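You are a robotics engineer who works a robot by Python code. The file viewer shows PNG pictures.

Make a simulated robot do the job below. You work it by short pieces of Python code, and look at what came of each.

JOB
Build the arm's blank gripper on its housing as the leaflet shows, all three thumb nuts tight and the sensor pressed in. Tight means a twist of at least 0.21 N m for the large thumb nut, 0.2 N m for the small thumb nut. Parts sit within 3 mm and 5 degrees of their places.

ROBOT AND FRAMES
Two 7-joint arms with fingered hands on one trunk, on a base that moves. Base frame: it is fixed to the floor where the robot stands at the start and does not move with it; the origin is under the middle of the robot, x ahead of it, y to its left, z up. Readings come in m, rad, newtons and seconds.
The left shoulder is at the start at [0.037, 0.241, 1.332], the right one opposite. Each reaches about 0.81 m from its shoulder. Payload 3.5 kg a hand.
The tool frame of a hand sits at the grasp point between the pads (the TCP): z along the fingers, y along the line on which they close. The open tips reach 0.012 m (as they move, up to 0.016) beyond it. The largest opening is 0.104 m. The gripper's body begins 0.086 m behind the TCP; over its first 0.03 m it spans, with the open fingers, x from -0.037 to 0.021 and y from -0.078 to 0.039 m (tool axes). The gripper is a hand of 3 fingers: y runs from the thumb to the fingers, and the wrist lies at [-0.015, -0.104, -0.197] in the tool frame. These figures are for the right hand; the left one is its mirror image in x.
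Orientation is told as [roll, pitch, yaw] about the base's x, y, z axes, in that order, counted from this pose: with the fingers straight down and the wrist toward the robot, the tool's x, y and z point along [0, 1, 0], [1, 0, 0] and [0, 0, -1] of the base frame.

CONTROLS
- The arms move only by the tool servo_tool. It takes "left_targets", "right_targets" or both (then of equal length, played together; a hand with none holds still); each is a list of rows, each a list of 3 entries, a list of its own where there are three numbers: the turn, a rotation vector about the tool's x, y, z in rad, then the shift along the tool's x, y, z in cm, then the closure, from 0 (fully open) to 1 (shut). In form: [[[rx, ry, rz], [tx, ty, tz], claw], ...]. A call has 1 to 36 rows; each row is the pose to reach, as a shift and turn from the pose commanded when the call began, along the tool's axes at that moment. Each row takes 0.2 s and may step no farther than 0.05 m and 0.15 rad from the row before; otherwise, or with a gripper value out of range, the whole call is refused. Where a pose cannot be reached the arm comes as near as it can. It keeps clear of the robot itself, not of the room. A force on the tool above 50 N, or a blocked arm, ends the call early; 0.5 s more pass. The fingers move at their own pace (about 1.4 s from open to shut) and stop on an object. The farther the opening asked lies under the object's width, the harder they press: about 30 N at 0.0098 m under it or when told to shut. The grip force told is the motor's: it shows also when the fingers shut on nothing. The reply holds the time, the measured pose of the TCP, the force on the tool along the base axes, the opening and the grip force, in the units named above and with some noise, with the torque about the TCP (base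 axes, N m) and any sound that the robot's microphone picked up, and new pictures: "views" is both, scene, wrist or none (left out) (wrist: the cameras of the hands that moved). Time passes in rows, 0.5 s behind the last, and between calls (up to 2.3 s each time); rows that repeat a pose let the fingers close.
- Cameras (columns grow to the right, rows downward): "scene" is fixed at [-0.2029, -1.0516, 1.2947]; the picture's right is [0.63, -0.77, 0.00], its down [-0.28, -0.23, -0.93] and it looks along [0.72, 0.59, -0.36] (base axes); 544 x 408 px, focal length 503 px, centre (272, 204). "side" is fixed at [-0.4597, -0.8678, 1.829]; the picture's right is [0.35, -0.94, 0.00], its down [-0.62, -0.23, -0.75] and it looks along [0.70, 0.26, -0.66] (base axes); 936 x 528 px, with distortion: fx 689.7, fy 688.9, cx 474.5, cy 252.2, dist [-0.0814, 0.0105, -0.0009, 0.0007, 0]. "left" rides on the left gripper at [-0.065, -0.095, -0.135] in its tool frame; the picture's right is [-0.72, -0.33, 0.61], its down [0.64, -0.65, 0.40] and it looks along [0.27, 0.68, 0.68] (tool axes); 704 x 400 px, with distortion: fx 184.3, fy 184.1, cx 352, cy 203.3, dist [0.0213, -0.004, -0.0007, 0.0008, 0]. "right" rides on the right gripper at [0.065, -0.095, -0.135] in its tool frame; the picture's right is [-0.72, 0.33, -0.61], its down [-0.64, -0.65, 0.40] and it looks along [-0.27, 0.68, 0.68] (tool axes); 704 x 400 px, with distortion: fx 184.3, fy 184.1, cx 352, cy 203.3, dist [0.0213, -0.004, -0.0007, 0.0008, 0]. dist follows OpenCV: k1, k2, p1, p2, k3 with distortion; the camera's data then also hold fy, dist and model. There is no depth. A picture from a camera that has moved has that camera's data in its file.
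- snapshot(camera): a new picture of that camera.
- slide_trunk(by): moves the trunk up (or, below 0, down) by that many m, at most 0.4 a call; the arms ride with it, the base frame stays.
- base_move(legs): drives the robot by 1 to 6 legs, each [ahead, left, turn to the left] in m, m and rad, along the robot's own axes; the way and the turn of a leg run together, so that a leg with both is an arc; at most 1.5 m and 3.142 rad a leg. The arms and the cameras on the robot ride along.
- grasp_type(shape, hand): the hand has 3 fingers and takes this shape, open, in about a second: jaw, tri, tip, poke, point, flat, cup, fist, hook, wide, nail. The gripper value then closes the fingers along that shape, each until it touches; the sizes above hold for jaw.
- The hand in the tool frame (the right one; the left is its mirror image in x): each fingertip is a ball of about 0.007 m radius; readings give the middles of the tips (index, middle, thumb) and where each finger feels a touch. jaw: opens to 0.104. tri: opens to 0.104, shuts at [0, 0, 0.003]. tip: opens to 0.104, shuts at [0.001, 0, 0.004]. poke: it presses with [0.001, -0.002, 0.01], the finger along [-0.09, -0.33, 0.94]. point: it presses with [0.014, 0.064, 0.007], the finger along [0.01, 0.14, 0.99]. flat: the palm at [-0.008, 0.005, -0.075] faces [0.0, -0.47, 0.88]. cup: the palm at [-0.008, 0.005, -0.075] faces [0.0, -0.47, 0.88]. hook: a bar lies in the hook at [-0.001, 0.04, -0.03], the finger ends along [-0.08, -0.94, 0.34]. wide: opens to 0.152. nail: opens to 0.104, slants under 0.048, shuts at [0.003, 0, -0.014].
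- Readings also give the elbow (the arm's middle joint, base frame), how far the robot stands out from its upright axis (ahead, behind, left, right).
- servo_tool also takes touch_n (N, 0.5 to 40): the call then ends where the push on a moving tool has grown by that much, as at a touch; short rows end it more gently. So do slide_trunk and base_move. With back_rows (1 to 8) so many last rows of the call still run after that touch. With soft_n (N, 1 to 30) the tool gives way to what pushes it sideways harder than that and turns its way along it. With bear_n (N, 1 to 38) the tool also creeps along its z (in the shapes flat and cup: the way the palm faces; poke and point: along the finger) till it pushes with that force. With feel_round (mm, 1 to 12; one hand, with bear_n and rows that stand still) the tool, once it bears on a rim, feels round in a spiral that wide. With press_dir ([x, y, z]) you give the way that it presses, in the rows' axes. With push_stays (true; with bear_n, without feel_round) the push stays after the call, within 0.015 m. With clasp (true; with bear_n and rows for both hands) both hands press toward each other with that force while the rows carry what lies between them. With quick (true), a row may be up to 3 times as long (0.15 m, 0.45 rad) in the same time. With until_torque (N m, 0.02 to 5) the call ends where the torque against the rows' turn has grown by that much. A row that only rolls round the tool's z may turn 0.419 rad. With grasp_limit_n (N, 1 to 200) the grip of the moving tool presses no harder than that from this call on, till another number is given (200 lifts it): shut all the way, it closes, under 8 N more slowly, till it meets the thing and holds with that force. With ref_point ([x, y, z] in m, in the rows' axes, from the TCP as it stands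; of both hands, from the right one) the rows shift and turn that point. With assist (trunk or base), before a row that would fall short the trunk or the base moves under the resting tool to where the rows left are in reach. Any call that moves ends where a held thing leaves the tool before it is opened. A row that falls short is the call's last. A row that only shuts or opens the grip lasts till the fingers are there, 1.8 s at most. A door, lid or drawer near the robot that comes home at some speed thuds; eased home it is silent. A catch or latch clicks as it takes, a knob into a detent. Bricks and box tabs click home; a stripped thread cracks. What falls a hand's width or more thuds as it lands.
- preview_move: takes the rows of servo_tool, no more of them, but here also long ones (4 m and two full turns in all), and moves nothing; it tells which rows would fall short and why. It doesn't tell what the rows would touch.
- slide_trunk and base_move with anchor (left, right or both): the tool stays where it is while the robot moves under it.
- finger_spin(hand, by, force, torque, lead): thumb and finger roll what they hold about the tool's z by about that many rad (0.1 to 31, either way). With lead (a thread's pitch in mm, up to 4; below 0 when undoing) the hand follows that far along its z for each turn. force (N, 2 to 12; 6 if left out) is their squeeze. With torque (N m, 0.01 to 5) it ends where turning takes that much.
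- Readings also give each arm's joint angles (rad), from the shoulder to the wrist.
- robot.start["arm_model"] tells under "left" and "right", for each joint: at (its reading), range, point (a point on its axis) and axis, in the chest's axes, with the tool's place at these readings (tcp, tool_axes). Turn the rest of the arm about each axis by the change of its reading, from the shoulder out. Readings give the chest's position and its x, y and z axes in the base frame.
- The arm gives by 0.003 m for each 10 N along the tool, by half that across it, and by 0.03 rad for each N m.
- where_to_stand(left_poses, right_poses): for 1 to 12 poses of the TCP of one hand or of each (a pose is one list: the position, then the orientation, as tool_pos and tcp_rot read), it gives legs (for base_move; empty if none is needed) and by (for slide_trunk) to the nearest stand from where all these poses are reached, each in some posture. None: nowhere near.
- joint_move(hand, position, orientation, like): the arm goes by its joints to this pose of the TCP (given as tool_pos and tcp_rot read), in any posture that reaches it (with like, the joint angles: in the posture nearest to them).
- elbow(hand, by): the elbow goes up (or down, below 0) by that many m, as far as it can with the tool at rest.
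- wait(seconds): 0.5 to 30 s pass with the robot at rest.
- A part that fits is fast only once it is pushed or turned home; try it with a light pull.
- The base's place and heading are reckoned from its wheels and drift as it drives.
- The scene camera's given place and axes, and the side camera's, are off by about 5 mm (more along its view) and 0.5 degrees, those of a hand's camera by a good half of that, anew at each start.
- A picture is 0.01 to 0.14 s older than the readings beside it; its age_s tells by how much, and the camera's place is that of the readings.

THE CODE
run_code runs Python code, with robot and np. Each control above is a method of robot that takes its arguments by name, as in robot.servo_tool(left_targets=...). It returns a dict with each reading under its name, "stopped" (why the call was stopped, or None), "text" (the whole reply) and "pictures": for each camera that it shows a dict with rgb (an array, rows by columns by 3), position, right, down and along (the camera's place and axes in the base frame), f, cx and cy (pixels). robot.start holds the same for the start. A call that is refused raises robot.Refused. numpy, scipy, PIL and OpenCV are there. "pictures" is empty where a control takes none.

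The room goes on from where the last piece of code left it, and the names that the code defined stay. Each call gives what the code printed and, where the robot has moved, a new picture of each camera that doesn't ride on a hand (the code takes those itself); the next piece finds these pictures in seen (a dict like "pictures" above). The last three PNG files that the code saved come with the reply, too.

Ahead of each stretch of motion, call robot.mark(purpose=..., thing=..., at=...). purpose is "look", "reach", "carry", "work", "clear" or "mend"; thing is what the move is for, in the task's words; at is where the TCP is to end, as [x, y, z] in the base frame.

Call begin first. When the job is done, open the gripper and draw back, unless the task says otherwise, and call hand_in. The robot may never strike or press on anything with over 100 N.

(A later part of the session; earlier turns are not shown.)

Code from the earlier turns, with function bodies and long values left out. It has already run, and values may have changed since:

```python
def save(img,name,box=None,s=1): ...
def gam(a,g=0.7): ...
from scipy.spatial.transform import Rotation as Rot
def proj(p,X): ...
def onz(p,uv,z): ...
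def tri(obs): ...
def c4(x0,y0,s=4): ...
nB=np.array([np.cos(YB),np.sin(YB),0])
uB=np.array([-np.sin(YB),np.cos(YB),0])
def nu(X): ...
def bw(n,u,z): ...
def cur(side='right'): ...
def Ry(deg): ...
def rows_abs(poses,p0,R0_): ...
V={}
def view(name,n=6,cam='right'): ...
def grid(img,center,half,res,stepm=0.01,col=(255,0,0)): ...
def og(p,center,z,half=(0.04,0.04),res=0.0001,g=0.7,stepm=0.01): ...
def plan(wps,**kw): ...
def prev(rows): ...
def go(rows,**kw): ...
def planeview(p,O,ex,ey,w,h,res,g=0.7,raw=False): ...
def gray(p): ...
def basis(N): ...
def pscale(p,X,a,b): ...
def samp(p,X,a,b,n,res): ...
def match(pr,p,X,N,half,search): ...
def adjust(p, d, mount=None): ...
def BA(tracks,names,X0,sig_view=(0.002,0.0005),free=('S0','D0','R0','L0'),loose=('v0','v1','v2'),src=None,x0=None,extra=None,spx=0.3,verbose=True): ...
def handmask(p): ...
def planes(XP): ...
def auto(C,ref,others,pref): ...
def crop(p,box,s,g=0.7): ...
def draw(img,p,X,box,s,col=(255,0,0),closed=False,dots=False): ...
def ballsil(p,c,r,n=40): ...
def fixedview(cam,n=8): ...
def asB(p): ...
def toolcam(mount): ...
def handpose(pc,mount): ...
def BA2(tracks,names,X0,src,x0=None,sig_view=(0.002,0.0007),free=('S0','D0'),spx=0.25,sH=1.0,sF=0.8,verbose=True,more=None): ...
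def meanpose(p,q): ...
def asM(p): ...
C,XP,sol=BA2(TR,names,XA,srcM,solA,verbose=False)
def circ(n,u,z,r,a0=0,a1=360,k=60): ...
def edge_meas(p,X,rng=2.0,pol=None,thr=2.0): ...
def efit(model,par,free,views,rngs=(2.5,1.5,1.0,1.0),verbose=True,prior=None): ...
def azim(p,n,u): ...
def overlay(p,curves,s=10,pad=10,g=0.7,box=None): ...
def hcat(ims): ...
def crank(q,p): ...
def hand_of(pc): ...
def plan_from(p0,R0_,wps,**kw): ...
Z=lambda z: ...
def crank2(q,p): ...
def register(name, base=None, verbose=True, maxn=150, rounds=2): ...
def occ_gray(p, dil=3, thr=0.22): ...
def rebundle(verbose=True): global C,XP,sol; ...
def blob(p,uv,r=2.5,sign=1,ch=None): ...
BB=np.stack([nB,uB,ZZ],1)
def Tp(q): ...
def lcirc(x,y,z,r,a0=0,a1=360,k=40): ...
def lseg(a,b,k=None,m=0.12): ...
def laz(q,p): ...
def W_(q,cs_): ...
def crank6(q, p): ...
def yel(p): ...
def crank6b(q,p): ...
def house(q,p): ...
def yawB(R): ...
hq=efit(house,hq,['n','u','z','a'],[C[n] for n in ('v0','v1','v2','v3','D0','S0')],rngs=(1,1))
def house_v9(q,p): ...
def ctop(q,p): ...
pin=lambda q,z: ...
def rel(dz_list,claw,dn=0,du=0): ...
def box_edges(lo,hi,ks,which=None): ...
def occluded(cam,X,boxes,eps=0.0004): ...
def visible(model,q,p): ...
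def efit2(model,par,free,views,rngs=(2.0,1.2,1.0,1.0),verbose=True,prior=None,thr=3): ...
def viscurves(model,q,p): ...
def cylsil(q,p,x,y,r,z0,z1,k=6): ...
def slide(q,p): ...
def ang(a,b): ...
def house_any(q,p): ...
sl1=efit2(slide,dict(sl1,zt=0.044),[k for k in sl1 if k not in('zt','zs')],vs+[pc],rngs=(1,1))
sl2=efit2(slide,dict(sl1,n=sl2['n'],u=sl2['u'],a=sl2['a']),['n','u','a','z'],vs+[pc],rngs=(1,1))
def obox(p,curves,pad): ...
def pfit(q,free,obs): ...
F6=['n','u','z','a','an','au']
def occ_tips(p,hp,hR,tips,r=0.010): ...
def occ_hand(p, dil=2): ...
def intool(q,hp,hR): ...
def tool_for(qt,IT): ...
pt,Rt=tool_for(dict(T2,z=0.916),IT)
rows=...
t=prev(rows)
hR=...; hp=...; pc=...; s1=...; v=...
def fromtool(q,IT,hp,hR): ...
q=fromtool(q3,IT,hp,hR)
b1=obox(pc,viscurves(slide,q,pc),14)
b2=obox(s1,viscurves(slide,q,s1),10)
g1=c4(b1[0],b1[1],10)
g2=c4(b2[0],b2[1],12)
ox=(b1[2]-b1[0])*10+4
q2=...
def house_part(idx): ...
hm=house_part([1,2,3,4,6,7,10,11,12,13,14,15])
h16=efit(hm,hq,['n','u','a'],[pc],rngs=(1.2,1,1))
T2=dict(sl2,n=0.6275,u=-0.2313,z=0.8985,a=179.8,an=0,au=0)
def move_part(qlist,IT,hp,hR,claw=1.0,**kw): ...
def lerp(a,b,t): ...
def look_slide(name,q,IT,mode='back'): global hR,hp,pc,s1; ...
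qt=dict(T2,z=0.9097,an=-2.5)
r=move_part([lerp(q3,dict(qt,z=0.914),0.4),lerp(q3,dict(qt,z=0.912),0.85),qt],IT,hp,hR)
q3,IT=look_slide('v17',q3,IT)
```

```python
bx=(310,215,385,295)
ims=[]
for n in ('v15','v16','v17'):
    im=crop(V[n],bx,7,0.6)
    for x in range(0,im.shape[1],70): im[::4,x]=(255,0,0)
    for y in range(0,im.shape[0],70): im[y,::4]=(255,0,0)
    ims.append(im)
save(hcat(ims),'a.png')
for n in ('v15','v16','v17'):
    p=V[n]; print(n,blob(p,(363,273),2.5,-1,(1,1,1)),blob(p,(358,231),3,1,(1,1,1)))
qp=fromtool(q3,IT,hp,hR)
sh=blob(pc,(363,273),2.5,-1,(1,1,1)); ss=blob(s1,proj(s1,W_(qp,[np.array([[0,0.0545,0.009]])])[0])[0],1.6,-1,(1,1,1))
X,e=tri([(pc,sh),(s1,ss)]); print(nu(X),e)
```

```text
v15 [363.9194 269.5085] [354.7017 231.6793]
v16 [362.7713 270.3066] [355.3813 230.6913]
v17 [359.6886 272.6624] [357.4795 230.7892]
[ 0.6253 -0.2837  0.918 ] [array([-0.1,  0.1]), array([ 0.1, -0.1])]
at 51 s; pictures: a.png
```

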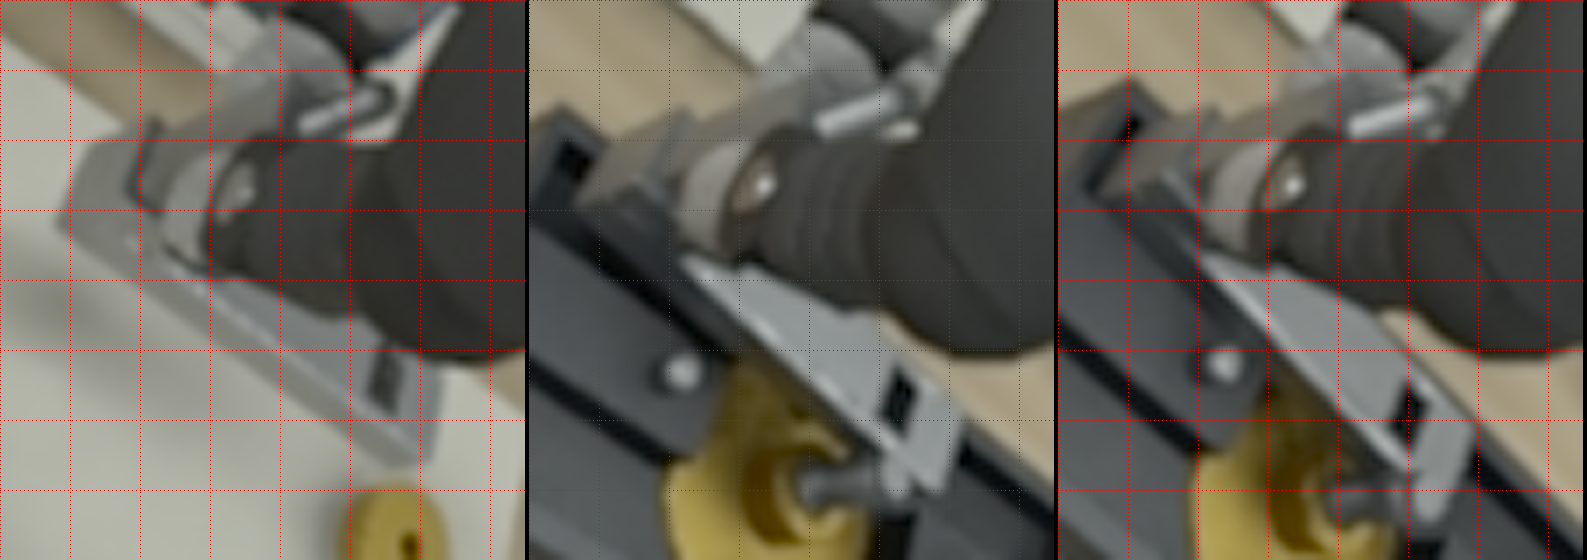

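```python
q2=pfit(q3,F6,[(pc,(0,0.0545,0.009),sh),(s1,(0,0.0545,0.009),ss)]+[(p,P_,proj(p,W_(q3,[np.array([P_])])[0])[0]) for p in (pc,s1) for P_ in ((0,0,0.055),(0,0,0.016))])
print({k:round(q2[k]*(1 if k[0]=='a' else 1000),2) for k in F6})
q3=efit2(slide,q2,F6,[pc,s1],rngs=(0.9,0.8,0.8))
save(hcat([overlay(pc,viscurves(slide,q3,pc),10,14,0.6),overlay(s1,viscurves(slide,q3,s1),12,10,0.6)]),'a.png')
h17=efit(hm,hq,['n','u','a'],[pc],rngs=(1.2,1,1))
```

```text
pfit [-0.   0.2  0.3  0.1  0.  -0.  -0.1 -0.1 -0.1 -0.1 -0.1 -0.1]
{'n': 627.03, 'u': -229.58, 'z': 908.83, 'a': 178.46, 'an': 0.04, 'au': 0.07}
{'n': 627.1, 'u': -229.87, 'z': 908.89, 'a': 176.82, 'an': -0.08, 'au': 0.12} n 216 med 0.194
{'n': 611.19, 'u': -286.24, 'a': -0.12} n 141 med 0.188
at 51 s; pictures: a.png
```

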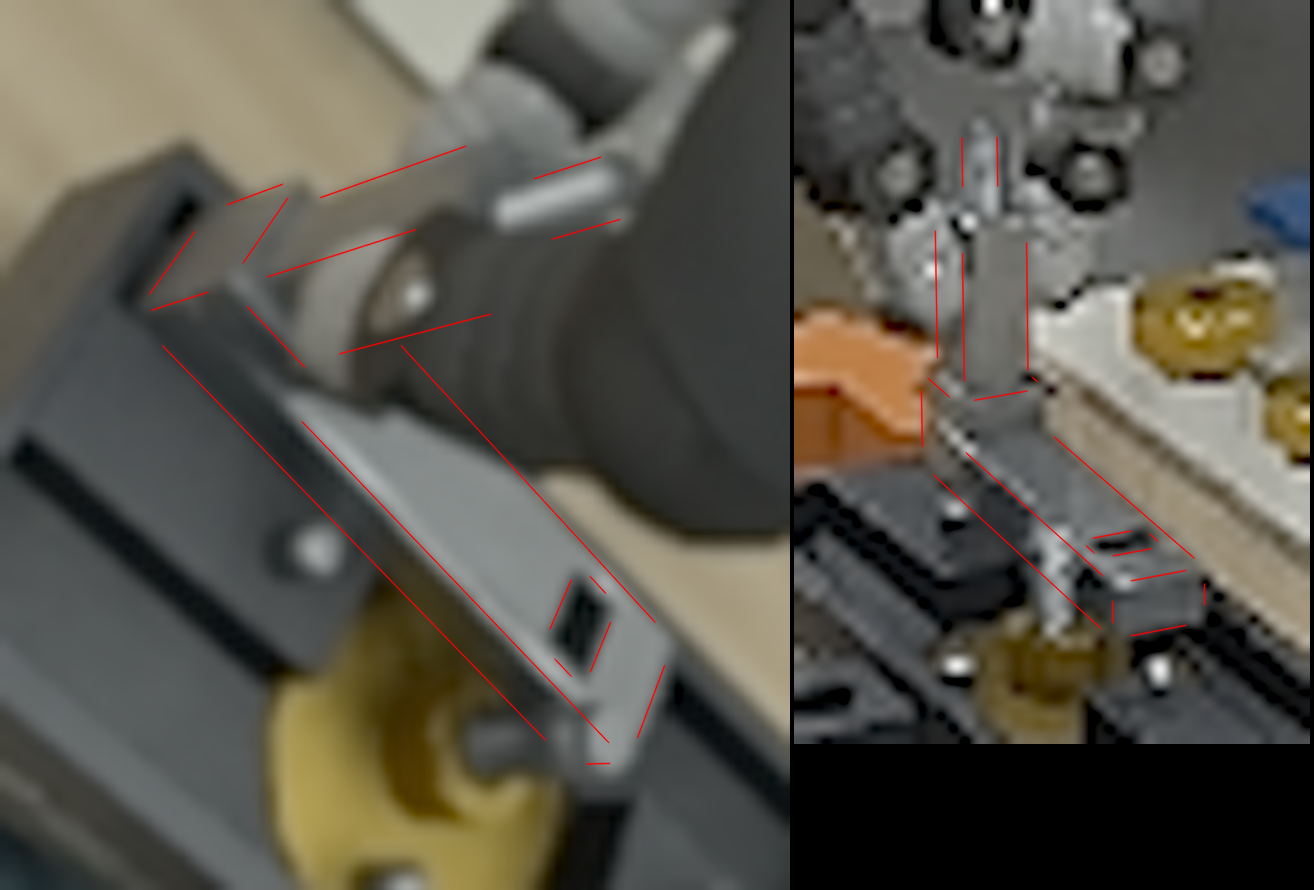

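```python
IT=intool(q3,hp,hR); T2.update(u=-0.2314,n=0.6275)
ql=[lerp(q3,dict(T2,z=0.9093),0.6),dict(T2,z=0.9092,a=180.0)]+[dict(T2,z=z,a=180.0) for z in (0.9082,0.907,0.9055,0.904,0.9025,0.901,0.8995,0.898,0.897)]
r=move_part(ql,IT,hp,hR,touch_n=3); print(r['right_fingertips'])
q3,IT=look_slide('v18',q3,IT)
```

```text
t=53.2 stop=None nu=[ 0.6285 -0.2332  0.9364] rpy=[-6.76  0.11] yawB=5.27 F=[-1.0, 0.2, 1.4] M=[0.04, -0.06, -0.08] gap=0.006 gf=22.6 q=[2.032, 0.541, -2.005, 2.098, 0.998, -1.361, 1.71]
    right_touch: [[0.0009, 0.0059, 0.0045], -, [0.0013, -0.0058, 0.0029]]
    right joints allow a turn about the tool's z of: [1.745, -4.014]
[[0.0005, 0.0103, 0.0043], [-0.0085, -0.002, -0.0579], [0.0013, -0.0106, 0.0028]]
v18 287 med 0.08 [ 0.1   0.01 -0.  ] [-0.38  1.01  0.5 ]
pred {'n': np.float64(627.68), 'u': np.float64(-231.2), 'z': np.float64(898.6), 'a': np.float64(179.79), 'an': np.float64(0.26), 'au': np.float64(-0.07)}
{'n': 628.41, 'u': -232.39, 'z': 898.8, 'a': 179.62, 'an': -1.37, 'au': -1.91} n 196 med 0.19
at 53 s; pictures: scene, side, a.png
```

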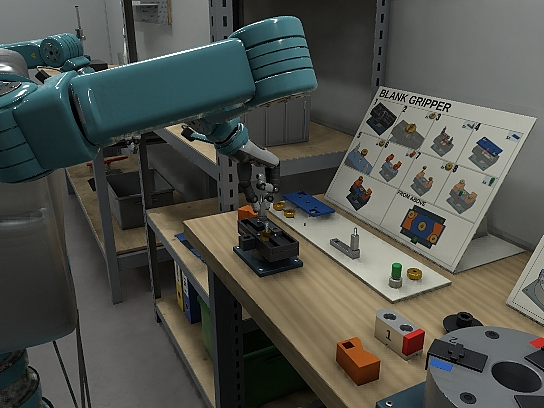

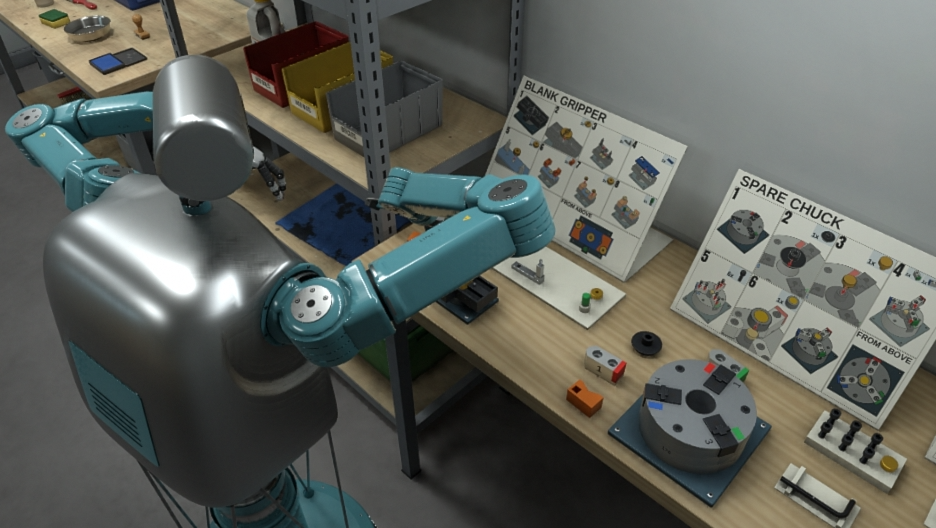

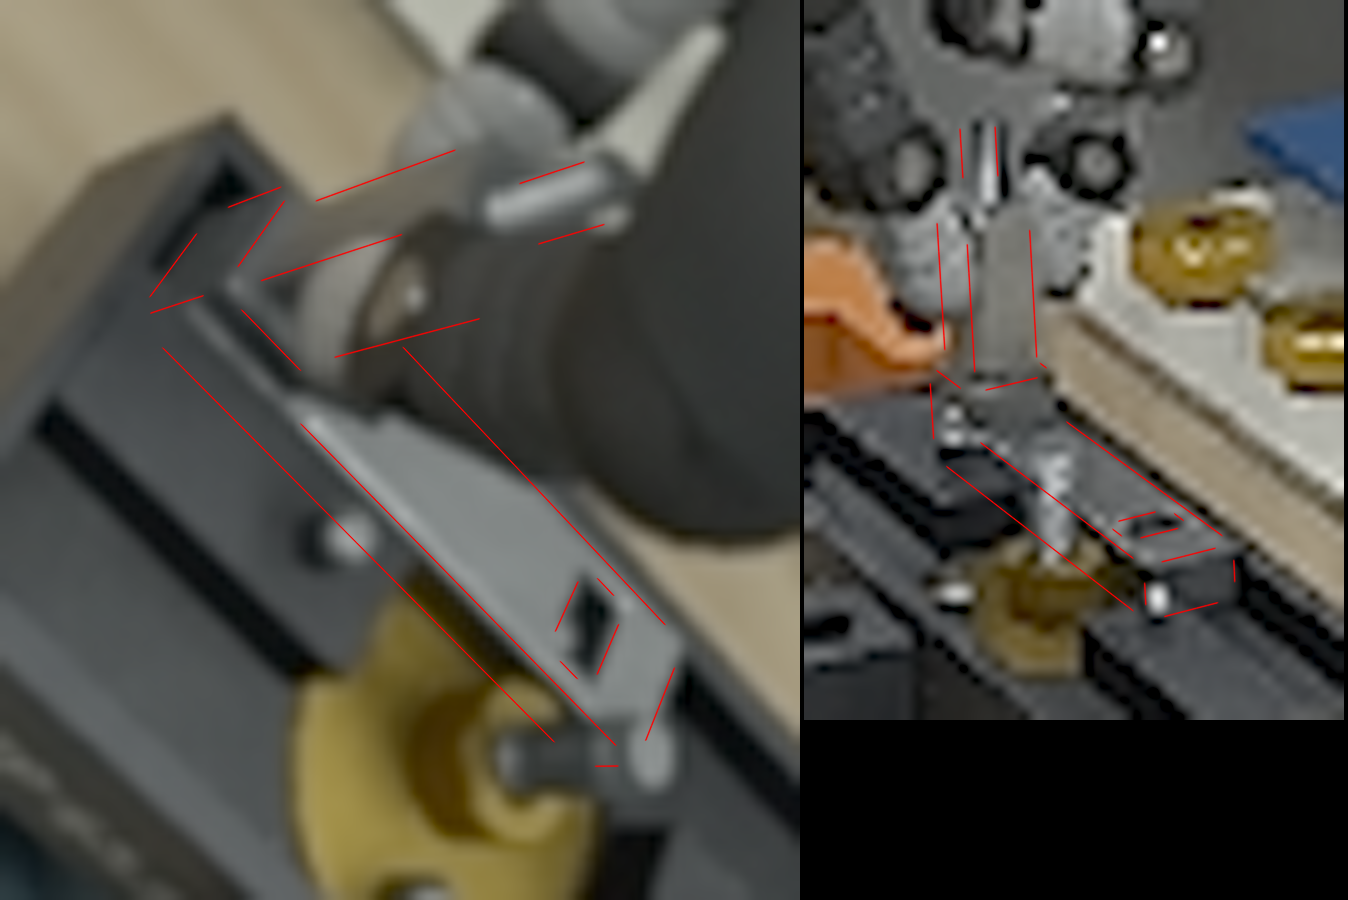

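```python
def slide_top(q,p):
    c,b=slide(q,p); return [x for x in c if x[:,2].min()>0.008],b
q4=efit2(slide_top,q3,F6,[pc,s1],rngs=(1,0.8,0.8))
p0,R0_=cur()
robot.mark(purpose='clear',thing='back slide',at=(p0+Z(0.04)).tolist())
r=go(rel([0.0],0.8)+rel([0.002,0.012,0.026,0.04],0.8)); print(r['right_fingertips'])
v=view('v19',10); p19=register('v19'); occ_hand(p19,1)
tgt=bw(sl1['n'],sl1['u'],0.94); Rg=Ry(1.0)
robot.mark(purpose='reach',thing='front slide',at=tgt.tolist())
r=go(plan([(bw(0.65,-0.255,0.985),Ry(4),0.8),(bw(0.74,-0.36,0.96),Rg,0.8),(tgt,Rg,0.8)],step=0.03)); print(r['right_fingertips'],nu(np.array(r['right_elbow'])))
v=view('v20',10); pc=register('v20'); hp,hR=hand_of(pc); print(nu(hp),yawB(hR)); occ_hand(pc,1)
s1=fixedview('scene',10)
S2=efit2(slide_top,dict(T2),F6,[p19,s1],rngs=(1.2,1,0.8))
save(hcat([overlay(p19,viscurves(slide_top,S2,p19),9,18,0.6),overlay(s1,viscurves(slide_top,S2,s1),12,14,0.6)]),'a.png')
s1_=efit2(slide,sl1,['n','u','a'],[pc],rngs=(1.2,1))
save(overlay(pc,viscurves(slide,s1_,pc),8,20),'b.png')
```

```text
{'n': 628.22, 'u': -232.28, 'z': 898.97, 'a': 179.7, 'an': -1.26, 'au': -1.77} n 146 med 0.175
t=55.4 stop=None nu=[ 0.6274 -0.2318  0.9754] rpy=[-6.76  0.11] yawB=5.32 F=[0.1, -0.3, 0.3] M=[0.01, -0.02, 0.01] gap=0.0195 gf=0.1 q=[2.135, 0.557, -1.96, 2.107, 1.121, -1.382, 1.649]
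    right joints allow a turn about the tool's z of: [2.094, -4.014]
[[0.0, 0.0176, 0.004], [-0.0097, -0.0036, -0.0466], [0.0005, -0.0193, 0.0027]]
v19 291 med 0.07 [ 0.17  0.06 -0.  ] [-0.3  -0.72  1.2 ]
t=57.4 stop=None nu=[ 0.7519 -0.3712  0.9409] rpy=[0. 0.] yawB=1.08 F=[0.4, -0.1, 0.1] M=[-0.06, -0.02, -0.03] gap=0.0195 gf=0.0 q=[2.028, 0.902, -2.035, 1.761, 1.087, -0.99, 1.204]
    right joints allow a turn about the tool's z of: [2.094, -1.92]
[[0.0, 0.0176, 0.004], [-0.0097, -0.0036, -0.0466], [0.0005, -0.0193, 0.0027]] [ 0.4673 -0.5941  1.205 ]
v20 146 med 0.12 [ 0.    0.1  -0.07] [-0.79  0.57 -0.42]
[ 0.7503 -0.3708  0.94  ] 1.0270348773912035
{'n': 628.15, 'u': -232.45, 'z': 898.57, 'a': 179.73, 'an': -0.07, 'au': -1.85} n 196 med 0.196
{'n': 749.83, 'u': -370.71, 'a': 1.26} n 133 med 0.184
at 57 s; pictures: scene, side, a.png, b.png
```

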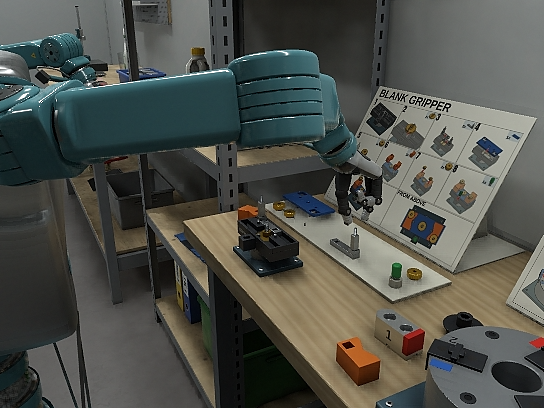

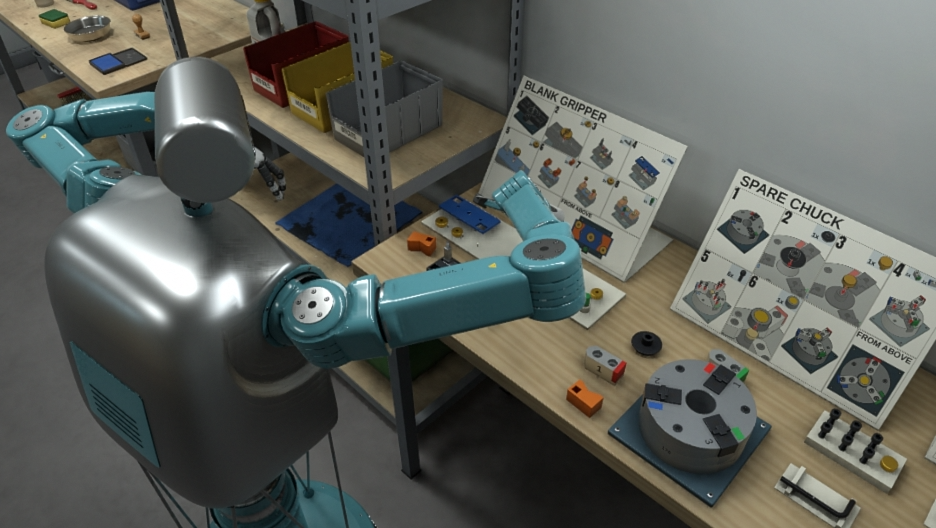

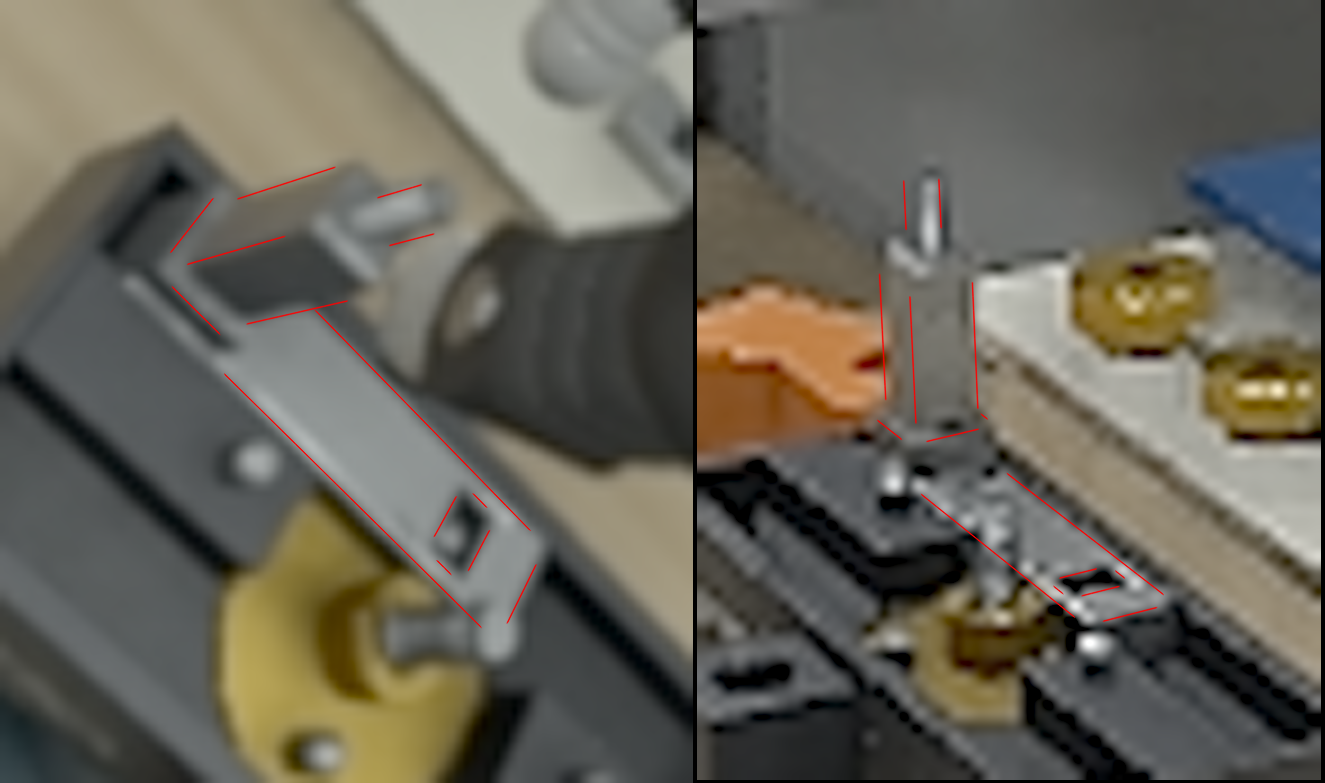

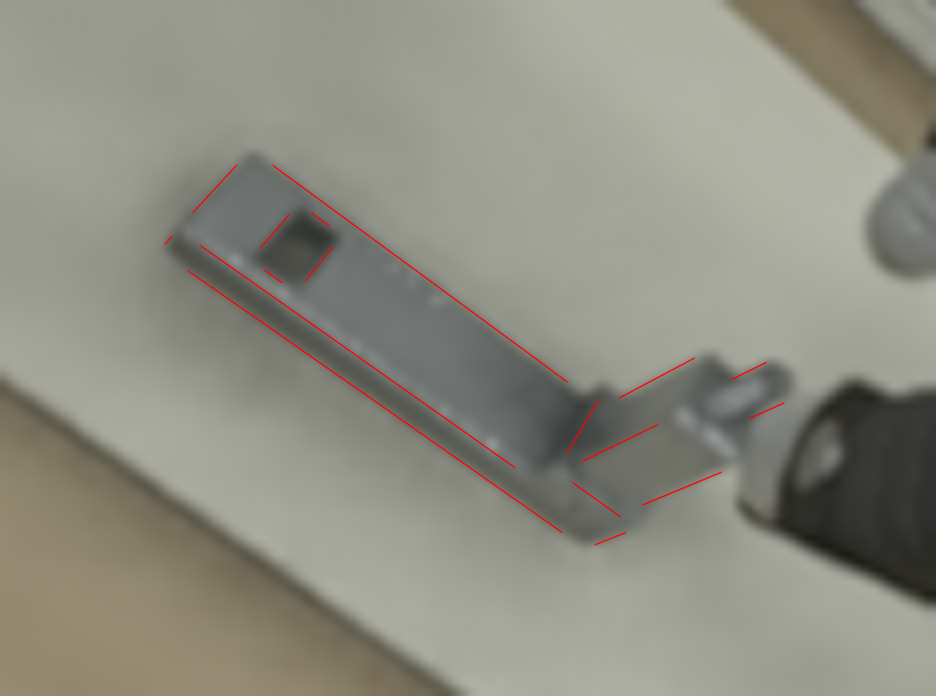

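```python
pf=blob(p19,proj(p19,bw(0.5952,-0.285,0.9045))[0],1.8); sf=blob(s1,proj(s1,bw(0.5952,-0.285,0.9045))[0],1.5); X,e=tri([(p19,pf),(s1,sf)]); print('front pin',nu(X),e,nu(onz(p19,pf,0.9045)))
Rg=Ry(1.1); g=bw(s1_['n'],s1_['u'],0)-Rg@np.array([-0.0002,0.0,0])
poses=[(g+Z(z),Rg,0.8) for z in (0.933,0.922,0.910,0.901,0.896,0.896)]+[(g+Z(0.896),Rg,1.0)]
robot.mark(purpose='reach',thing='front slide',at=(g+Z(0.896)).tolist())
r=go(rows_abs(poses,hp,hR),grasp_limit_n=30); print(r['right_fingertips'])
if r['right_gripper_force']>15 and r['stopped'] is None:
    robot.mark(purpose='carry',thing='front slide',at=(g+Z(0.96)).tolist())
    r=go(rel([0.004,0.014,0.03,0.05,0.064],1)); print(r['right_fingertips'])
    IT=(Rg.T@(Tp(s1_)[0]-g-Z(0.896)),Rg.T@Tp(s1_)[1])
    v=view('v21',10); pc=register('v21'); hp,hR=hand_of(pc); s1=fixedview('scene',10)
    q=fromtool(s1_,IT,hp,hR)
    b1=obox(pc,viscurves(slide,q,pc),14); b2=obox(s1,viscurves(slide,q,s1),10)
    save(hcat([overlay(pc,viscurves(slide,q,pc),10,14),overlay(s1,viscurves(slide,q,s1),12,10)]),'a.png')
```

```text
front pin [ 0.5946 -0.2858  0.9049] [array([-0.1,  0. ]), array([ 0., -0.])] [ 0.5948 -0.2861  0.9045]
t=60.1 stop=None nu=[ 0.7497 -0.3687  0.8961] rpy=[ 0.   -0.06] yawB=1.08 F=[-0.6, 0.1, 0.6] M=[0.01, -0.01, -0.03] gap=0.0046 gf=29.7 q=[1.923, 0.89, -2.044, 1.745, 0.974, -0.935, 1.281]
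    right_touch: [[0.0009, 0.006, 0.0037], -, [-0.0004, -0.0065, 0.0026]]
    right joints allow a turn about the tool's z of: [2.094, -0.524]
[[0.0011, 0.0085, 0.0043], [-0.0088, -0.0025, -0.0531], [0.0, -0.0097, 0.003]]
t=61.6 stop=None nu=[ 0.7507 -0.3712  0.9607] rpy=[-0.11  0.  ] yawB=1.08 F=[0.9, 0.2, -1.6] M=[-0.02, 0.04, 0.01] gap=0.0046 gf=29.6 q=[2.091, 0.899, -2.058, 1.768, 1.138, -1.005, 1.185]
    right_touch: [[0.0011, 0.0066, 0.0039], -, [-0.0002, -0.0058, 0.0028]]
    right joints allow a turn about the tool's z of: [2.094, -2.094]
[[0.0004, 0.0105, 0.0046], [-0.0081, -0.0017, -0.0587], [0.0, -0.0097, 0.003]]
v21 160 med 0.12 [-0.04 -0.01 -0.06] [-0.58  0.8  -0.26]
at 62 s; pictures: scene, side, a.png
```

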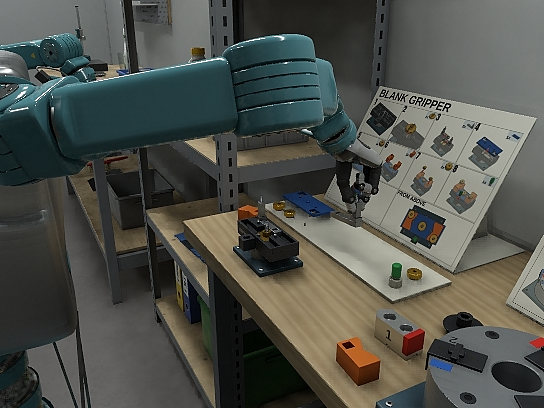

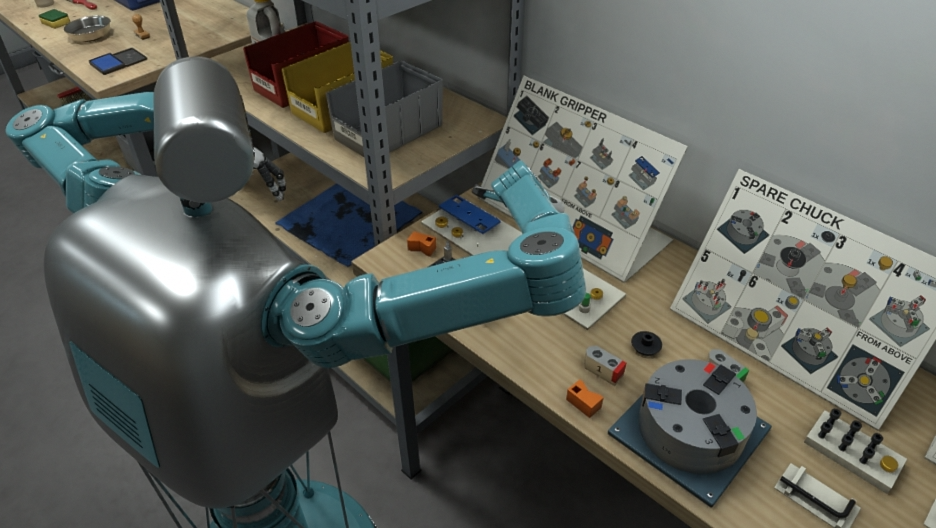

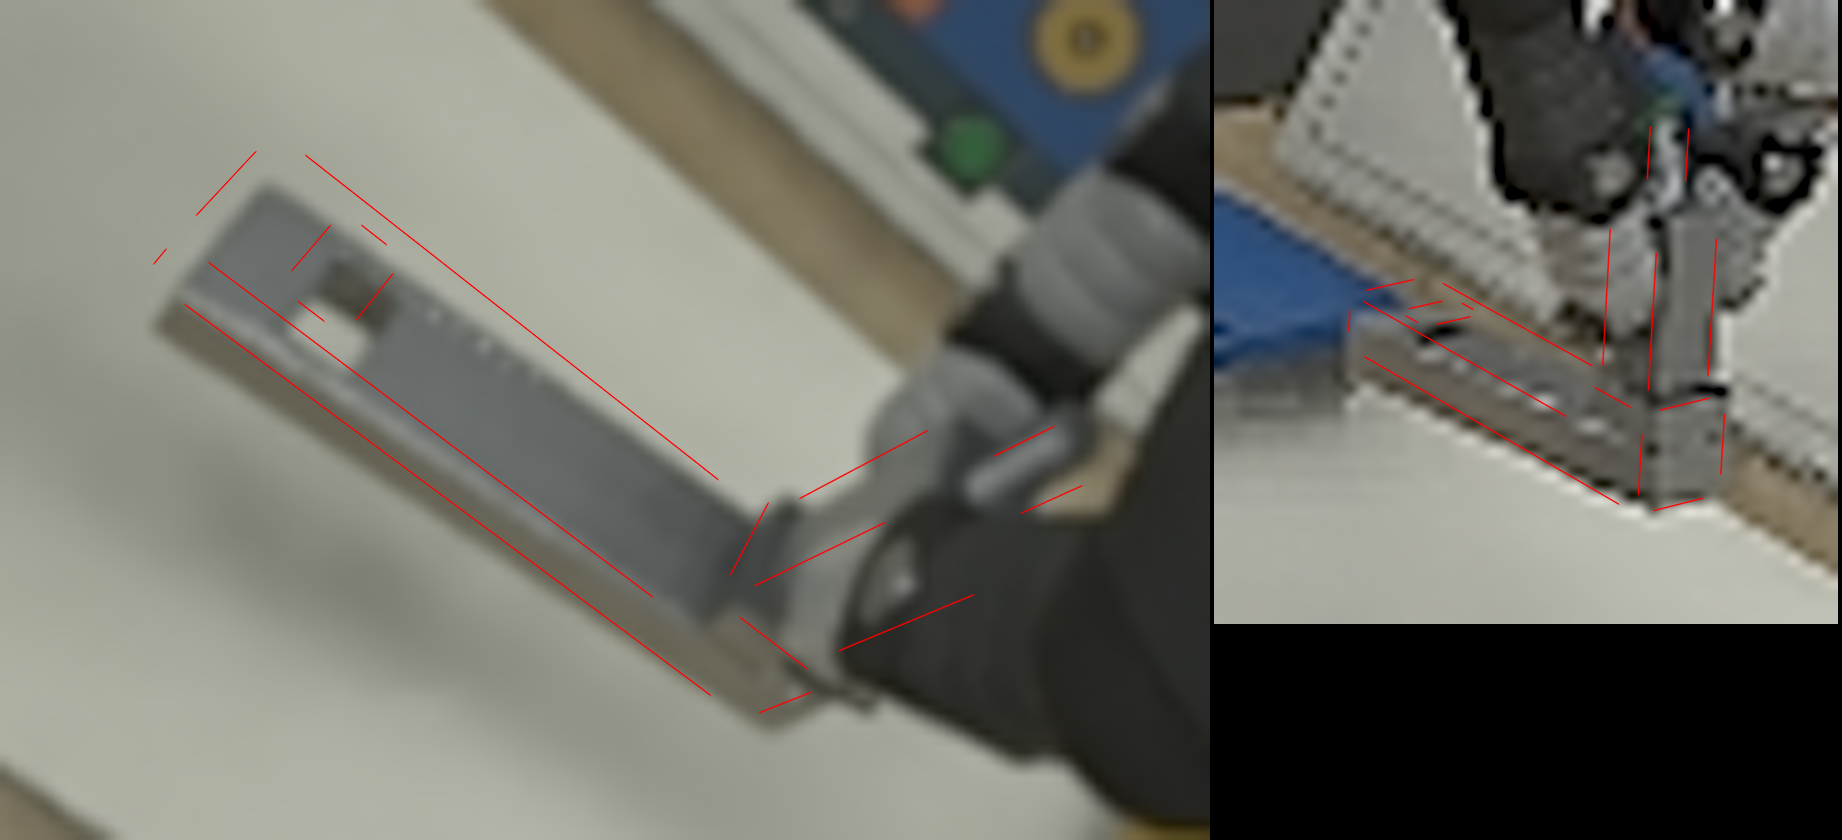

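```python
g1=c4(b1[0],b1[1],10); g2=c4(b2[0],b2[1],12); ox=(b1[2]-b1[0])*10+4
q2=pfit(q,F6,[(pc,(0,0.0545,0.009),g1(338,312)),(pc,(-0.0075,0.0675,0),g1(152,325)),(pc,(0.0075,0.0675,0.009),g1(268,183)),(pc,(-0.0075,-0.0073,0),g1(770,733)),(pc,(0,0,0.059),g1(1065,430)),(s1,(0,0.0545,0.009),g2(1440-ox,333)),(s1,(-0.0075,-0.0073,0),g2(1650-ox,510)),(s1,(0,0,0.06),g2(1665-ox,122))])
occ_hand(pc,0); occ_tips(s1,hp,hR,pc['tips'],0.009)
q3=efit2(slide,q2,F6,[pc,s1],rngs=(1.2,1,0.8)); IT=intool(q3,hp,hR); print(IT)
save(hcat([overlay(pc,viscurves(slide,q3,pc),8,10,0.6),overlay(s1,viscurves(slide,q3,s1),12,10,0.6)]),'b.png')
T1=dict(sl1,n=0.5949,u=-0.2858-0.05445,z=0.8985,a=-0.2,an=0,au=0)
pt,Rt=tool_for(dict(T1,z=0.9135,an=1.0),IT)
rows=plan_from(hp,hR,[(hp+Z(0.018)-0.03*nB+0.005*uB,Rt,1),(pt+Z(0.03)-0.002*nB,Rt,1),(pt,Rt,1)],step=0.022,blend=0.008)
t=prev(rows)
if 'every row' in t['text']:
    robot.mark(purpose='carry',thing='front slide',at=pt.tolist())
    r=go(rows); print(r['right_fingertips'],nu(np.array(r['right_elbow'])))
    q3,IT=look_slide('v22',q3,IT)
```

```text
pfit [ 0.1 -0.1 -0.   0.1 -0.1 -0.1 -0.2 -0.1  0.1  0.3 -0.   0.7 -0.1  0.4  0.3 -1. ]
{'n': 748.96, 'u': -373.12, 'z': 923.61, 'a': 3.62, 'an': -3.06, 'au': 1.25} n 208 med 0.186
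(array([-0.0032, -0.0005,  0.0365]), array([[ 0.0444,  0.9977,  0.0516],
       [ 0.9987, -0.0457,  0.0237],
       [ 0.026 ,  0.0505, -0.9984]]))
10 ['every row is in reach']
t=64.1 stop=None nu=[ 0.5939 -0.3406  0.9484] rpy=[ 4.07 -1.55] yawB=-2.70 F=[-0.7, -0.1, -1.4] M=[-0.05, -0.01, 0.0] gap=0.0046 gf=30.2 q=[2.086, 1.08, -2.037, 2.438, 0.864, -1.316, 1.724]
    right_touch: [[0.001, 0.0054, 0.0035], -, [0.0004, -0.0054, 0.0033]]
    right joints allow a turn about the tool's z of: [1.396, -4.363]
[[0.0004, 0.0091, 0.0046], [-0.0081, -0.0017, -0.0587], [0.0, -0.0097, 0.003]] [ 0.4348 -0.6282  1.2046]
v22 242 med 0.1 [-0.02  0.07 -0.01] [-0.27 -0.16  0.88]
pred {'n': np.float64(594.6), 'u': np.float64(-341.74), 'z': np.float64(912.67), 'a': np.float64(-0.11), 'an': np.float64(1.04), 'au': np.float64(-0.17)}
{'n': 594.72, 'u': -342.95, 'z': 912.03, 'a': 0.32, 'an': -0.6, 'au': 0.53} n 202 med 0.152
at 64 s; pictures: scene, side, b.png, a.png
```

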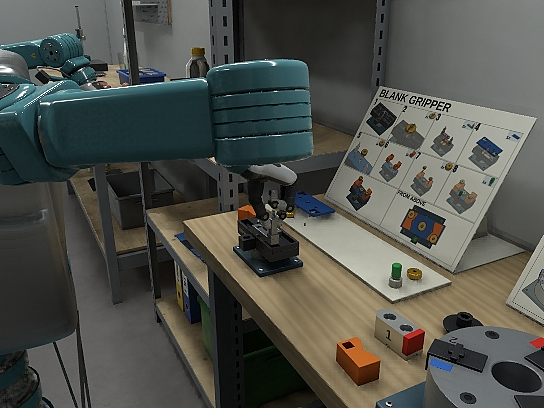

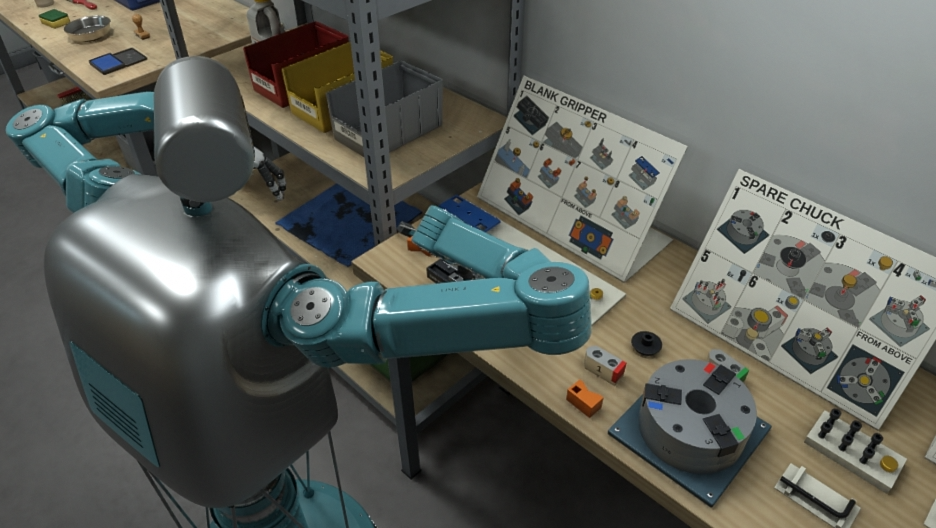

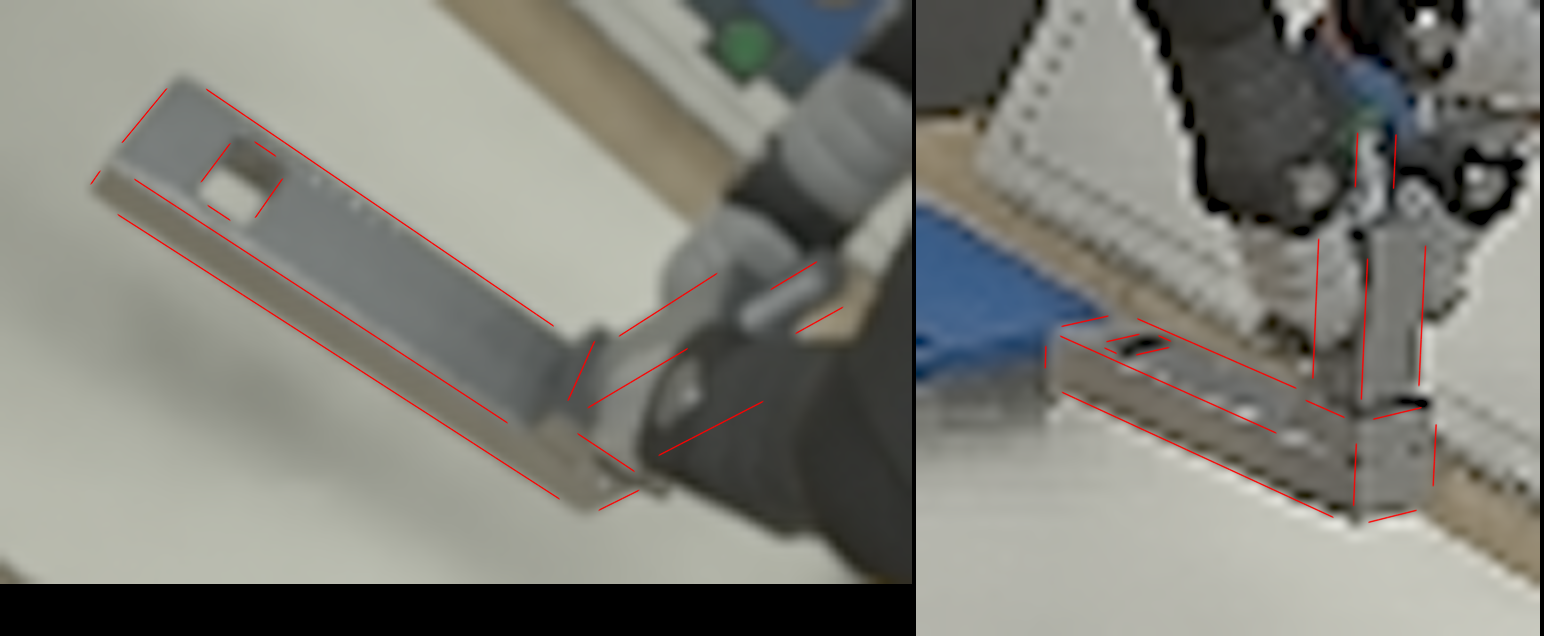

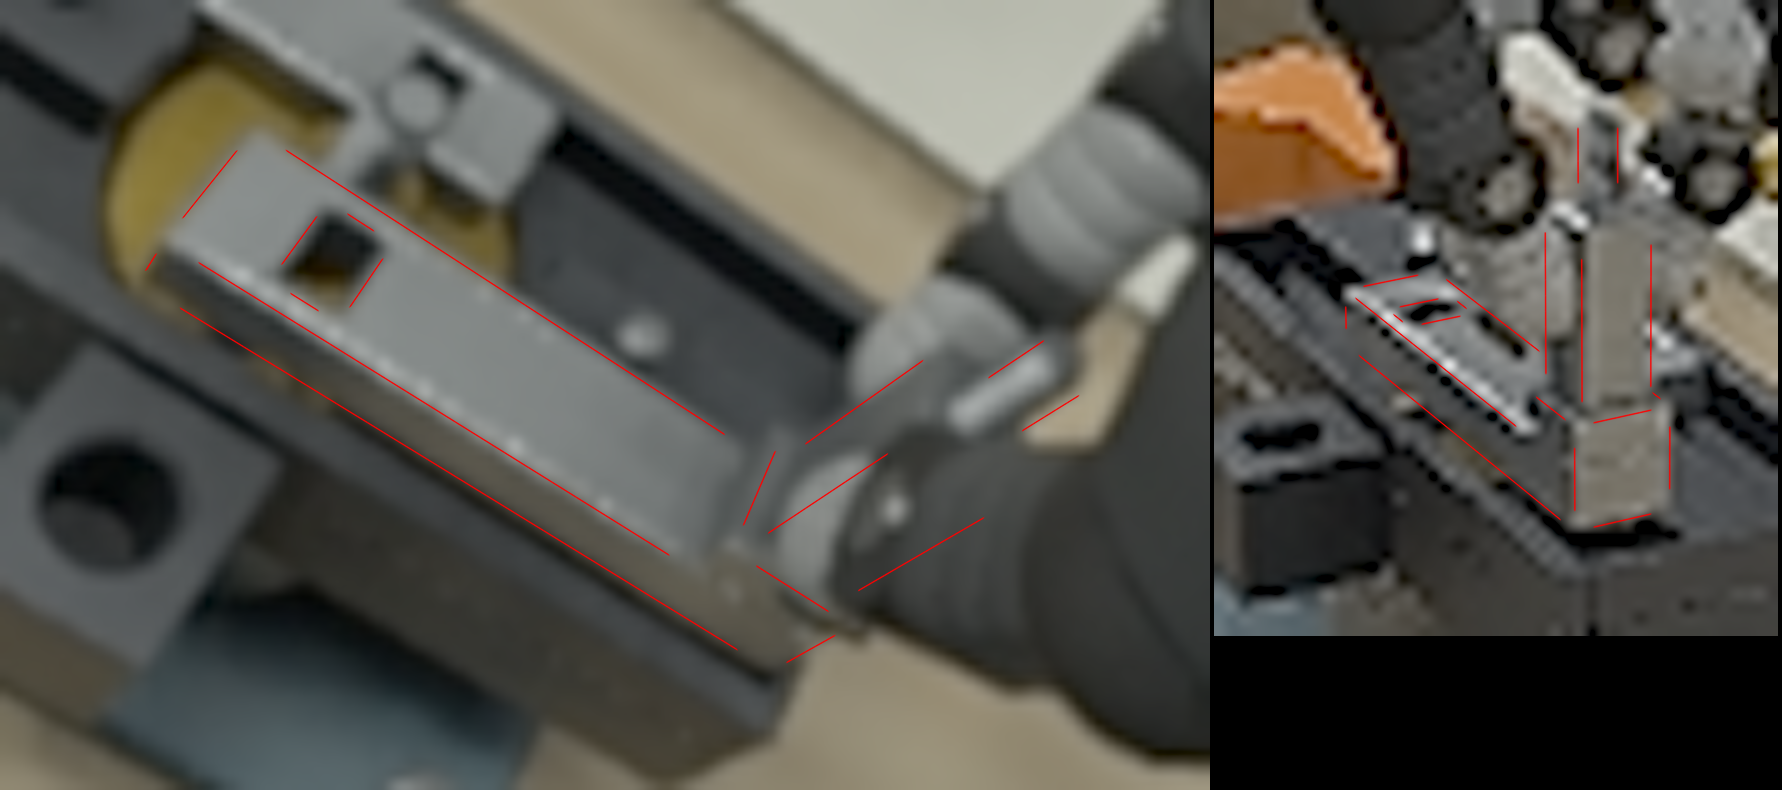

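```python
h19=efit(hm,hq,['n','u','a'],[p19],rngs=(1.2,1,1))
hm2=house_part([0,1,2,3,5,7,8,9,10,15]); h22=efit(hm2,hq,['n','u','a'],[pc],rngs=(1.2,1,1))
for p in (p19,pc):
    print([nu(onz(p,blob(p,proj(p,XP[k])[0],2.2,1,(1,1,1)),0.9143))[:2] for k in ('dowL','dowR')])
save(overlay(pc,hm2(h22,pc),7,10,0.55),'b.png')
qq=efit2(slide,dict(q3),['n','u','a'],[pc],rngs=(1,0.8))
```

```text
{'n': 611.18, 'u': -286.31, 'a': -0.16} n 137 med 0.16
{'n': 611.17, 'u': -285.54, 'a': -0.15} n 129 med 0.125
[array([ 0.6115, -0.251 ]), array([ 0.6111, -0.3216])]
[array([ 0.611, -0.25 ]), array([ 0.6108, -0.32  ])]
{'n': 594.69, 'u': -342.96, 'a': 0.24} n 101 med 0.152
at 64 s; pictures: b.png
```

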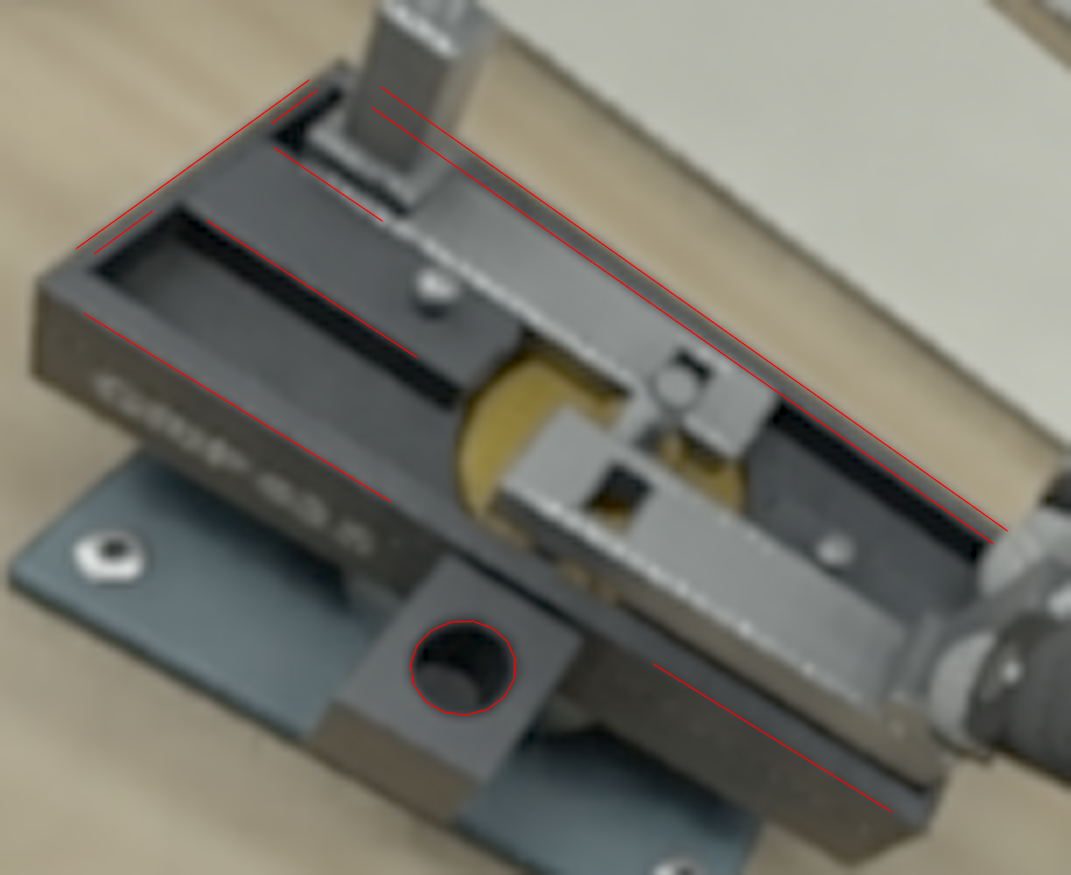

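```python
T1.update(n=0.5949,u=-0.3393,an=0.8,a=-0.15)
ql=[lerp(q3,dict(T1,z=0.9115),0.7),dict(T1,z=0.9102)]+[dict(T1,z=z) for z in (0.9088,0.9073,0.9058,0.9043,0.9028,0.9012,0.8996,0.8982,0.897)]
r=move_part(ql,IT,hp,hR,touch_n=3); print(r['right_fingertips'])
q3,IT=look_slide('v23',q3,IT)
q4=efit2(slide_top,q3,F6,[pc,s1],rngs=(1,0.8,0.8))
```

```text
t=66.9 stop=stopped in row 11 (right hand): the force on the tool changed by as much as was asked; the commanded pose now lies on the row's line, as far along as the tool got nu=[ 0.595  -0.337   0.9382] rpy=[ 5.73 -1.66] yawB=-2.93 F=[-1.0, -0.3, 0.3] M=[0.02, 0.03, 0.02] gap=0.0046 gf=29.7 q=[2.037, 1.086, -2.042, 2.436, 0.803, -1.29, 1.761]
    right_touch: [[0.0011, 0.0063, 0.0039], -, [-0.0001, -0.0055, 0.0036]]
    right joints allow a turn about the tool's z of: [1.396, -4.363]
    stopped in row 11 (right hand): the force on the tool changed by as much as was asked; the commanded pose now lies on the row's line, as far along as the tool got
[[0.0004, 0.0091, 0.0046], [-0.0081, -0.0017, -0.0587], [0.0, -0.0097, 0.003]]
v23 219 med 0.11 [-0.03  0.02 -0.09] [-0.   -0.18 -0.39]
pred {'n': np.float64(595.3), 'u': np.float64(-338.4), 'z': np.float64(900.04), 'a': np.float64(0.05), 'an': np.float64(1.09), 'au': np.float64(0.23)}
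{'n': 592.47, 'u': -339.52, 'z': 903.94, 'a': -1.7, 'an': -0.25, 'au': 4.67} n 139 med 0.272
{'n': 592.66, 'u': -340.18, 'z': 903.95, 'a': -2.55, 'an': -0.58, 'au': 4.86} n 92 med 0.316
at 67 s; pictures: scene, side, a.png
```

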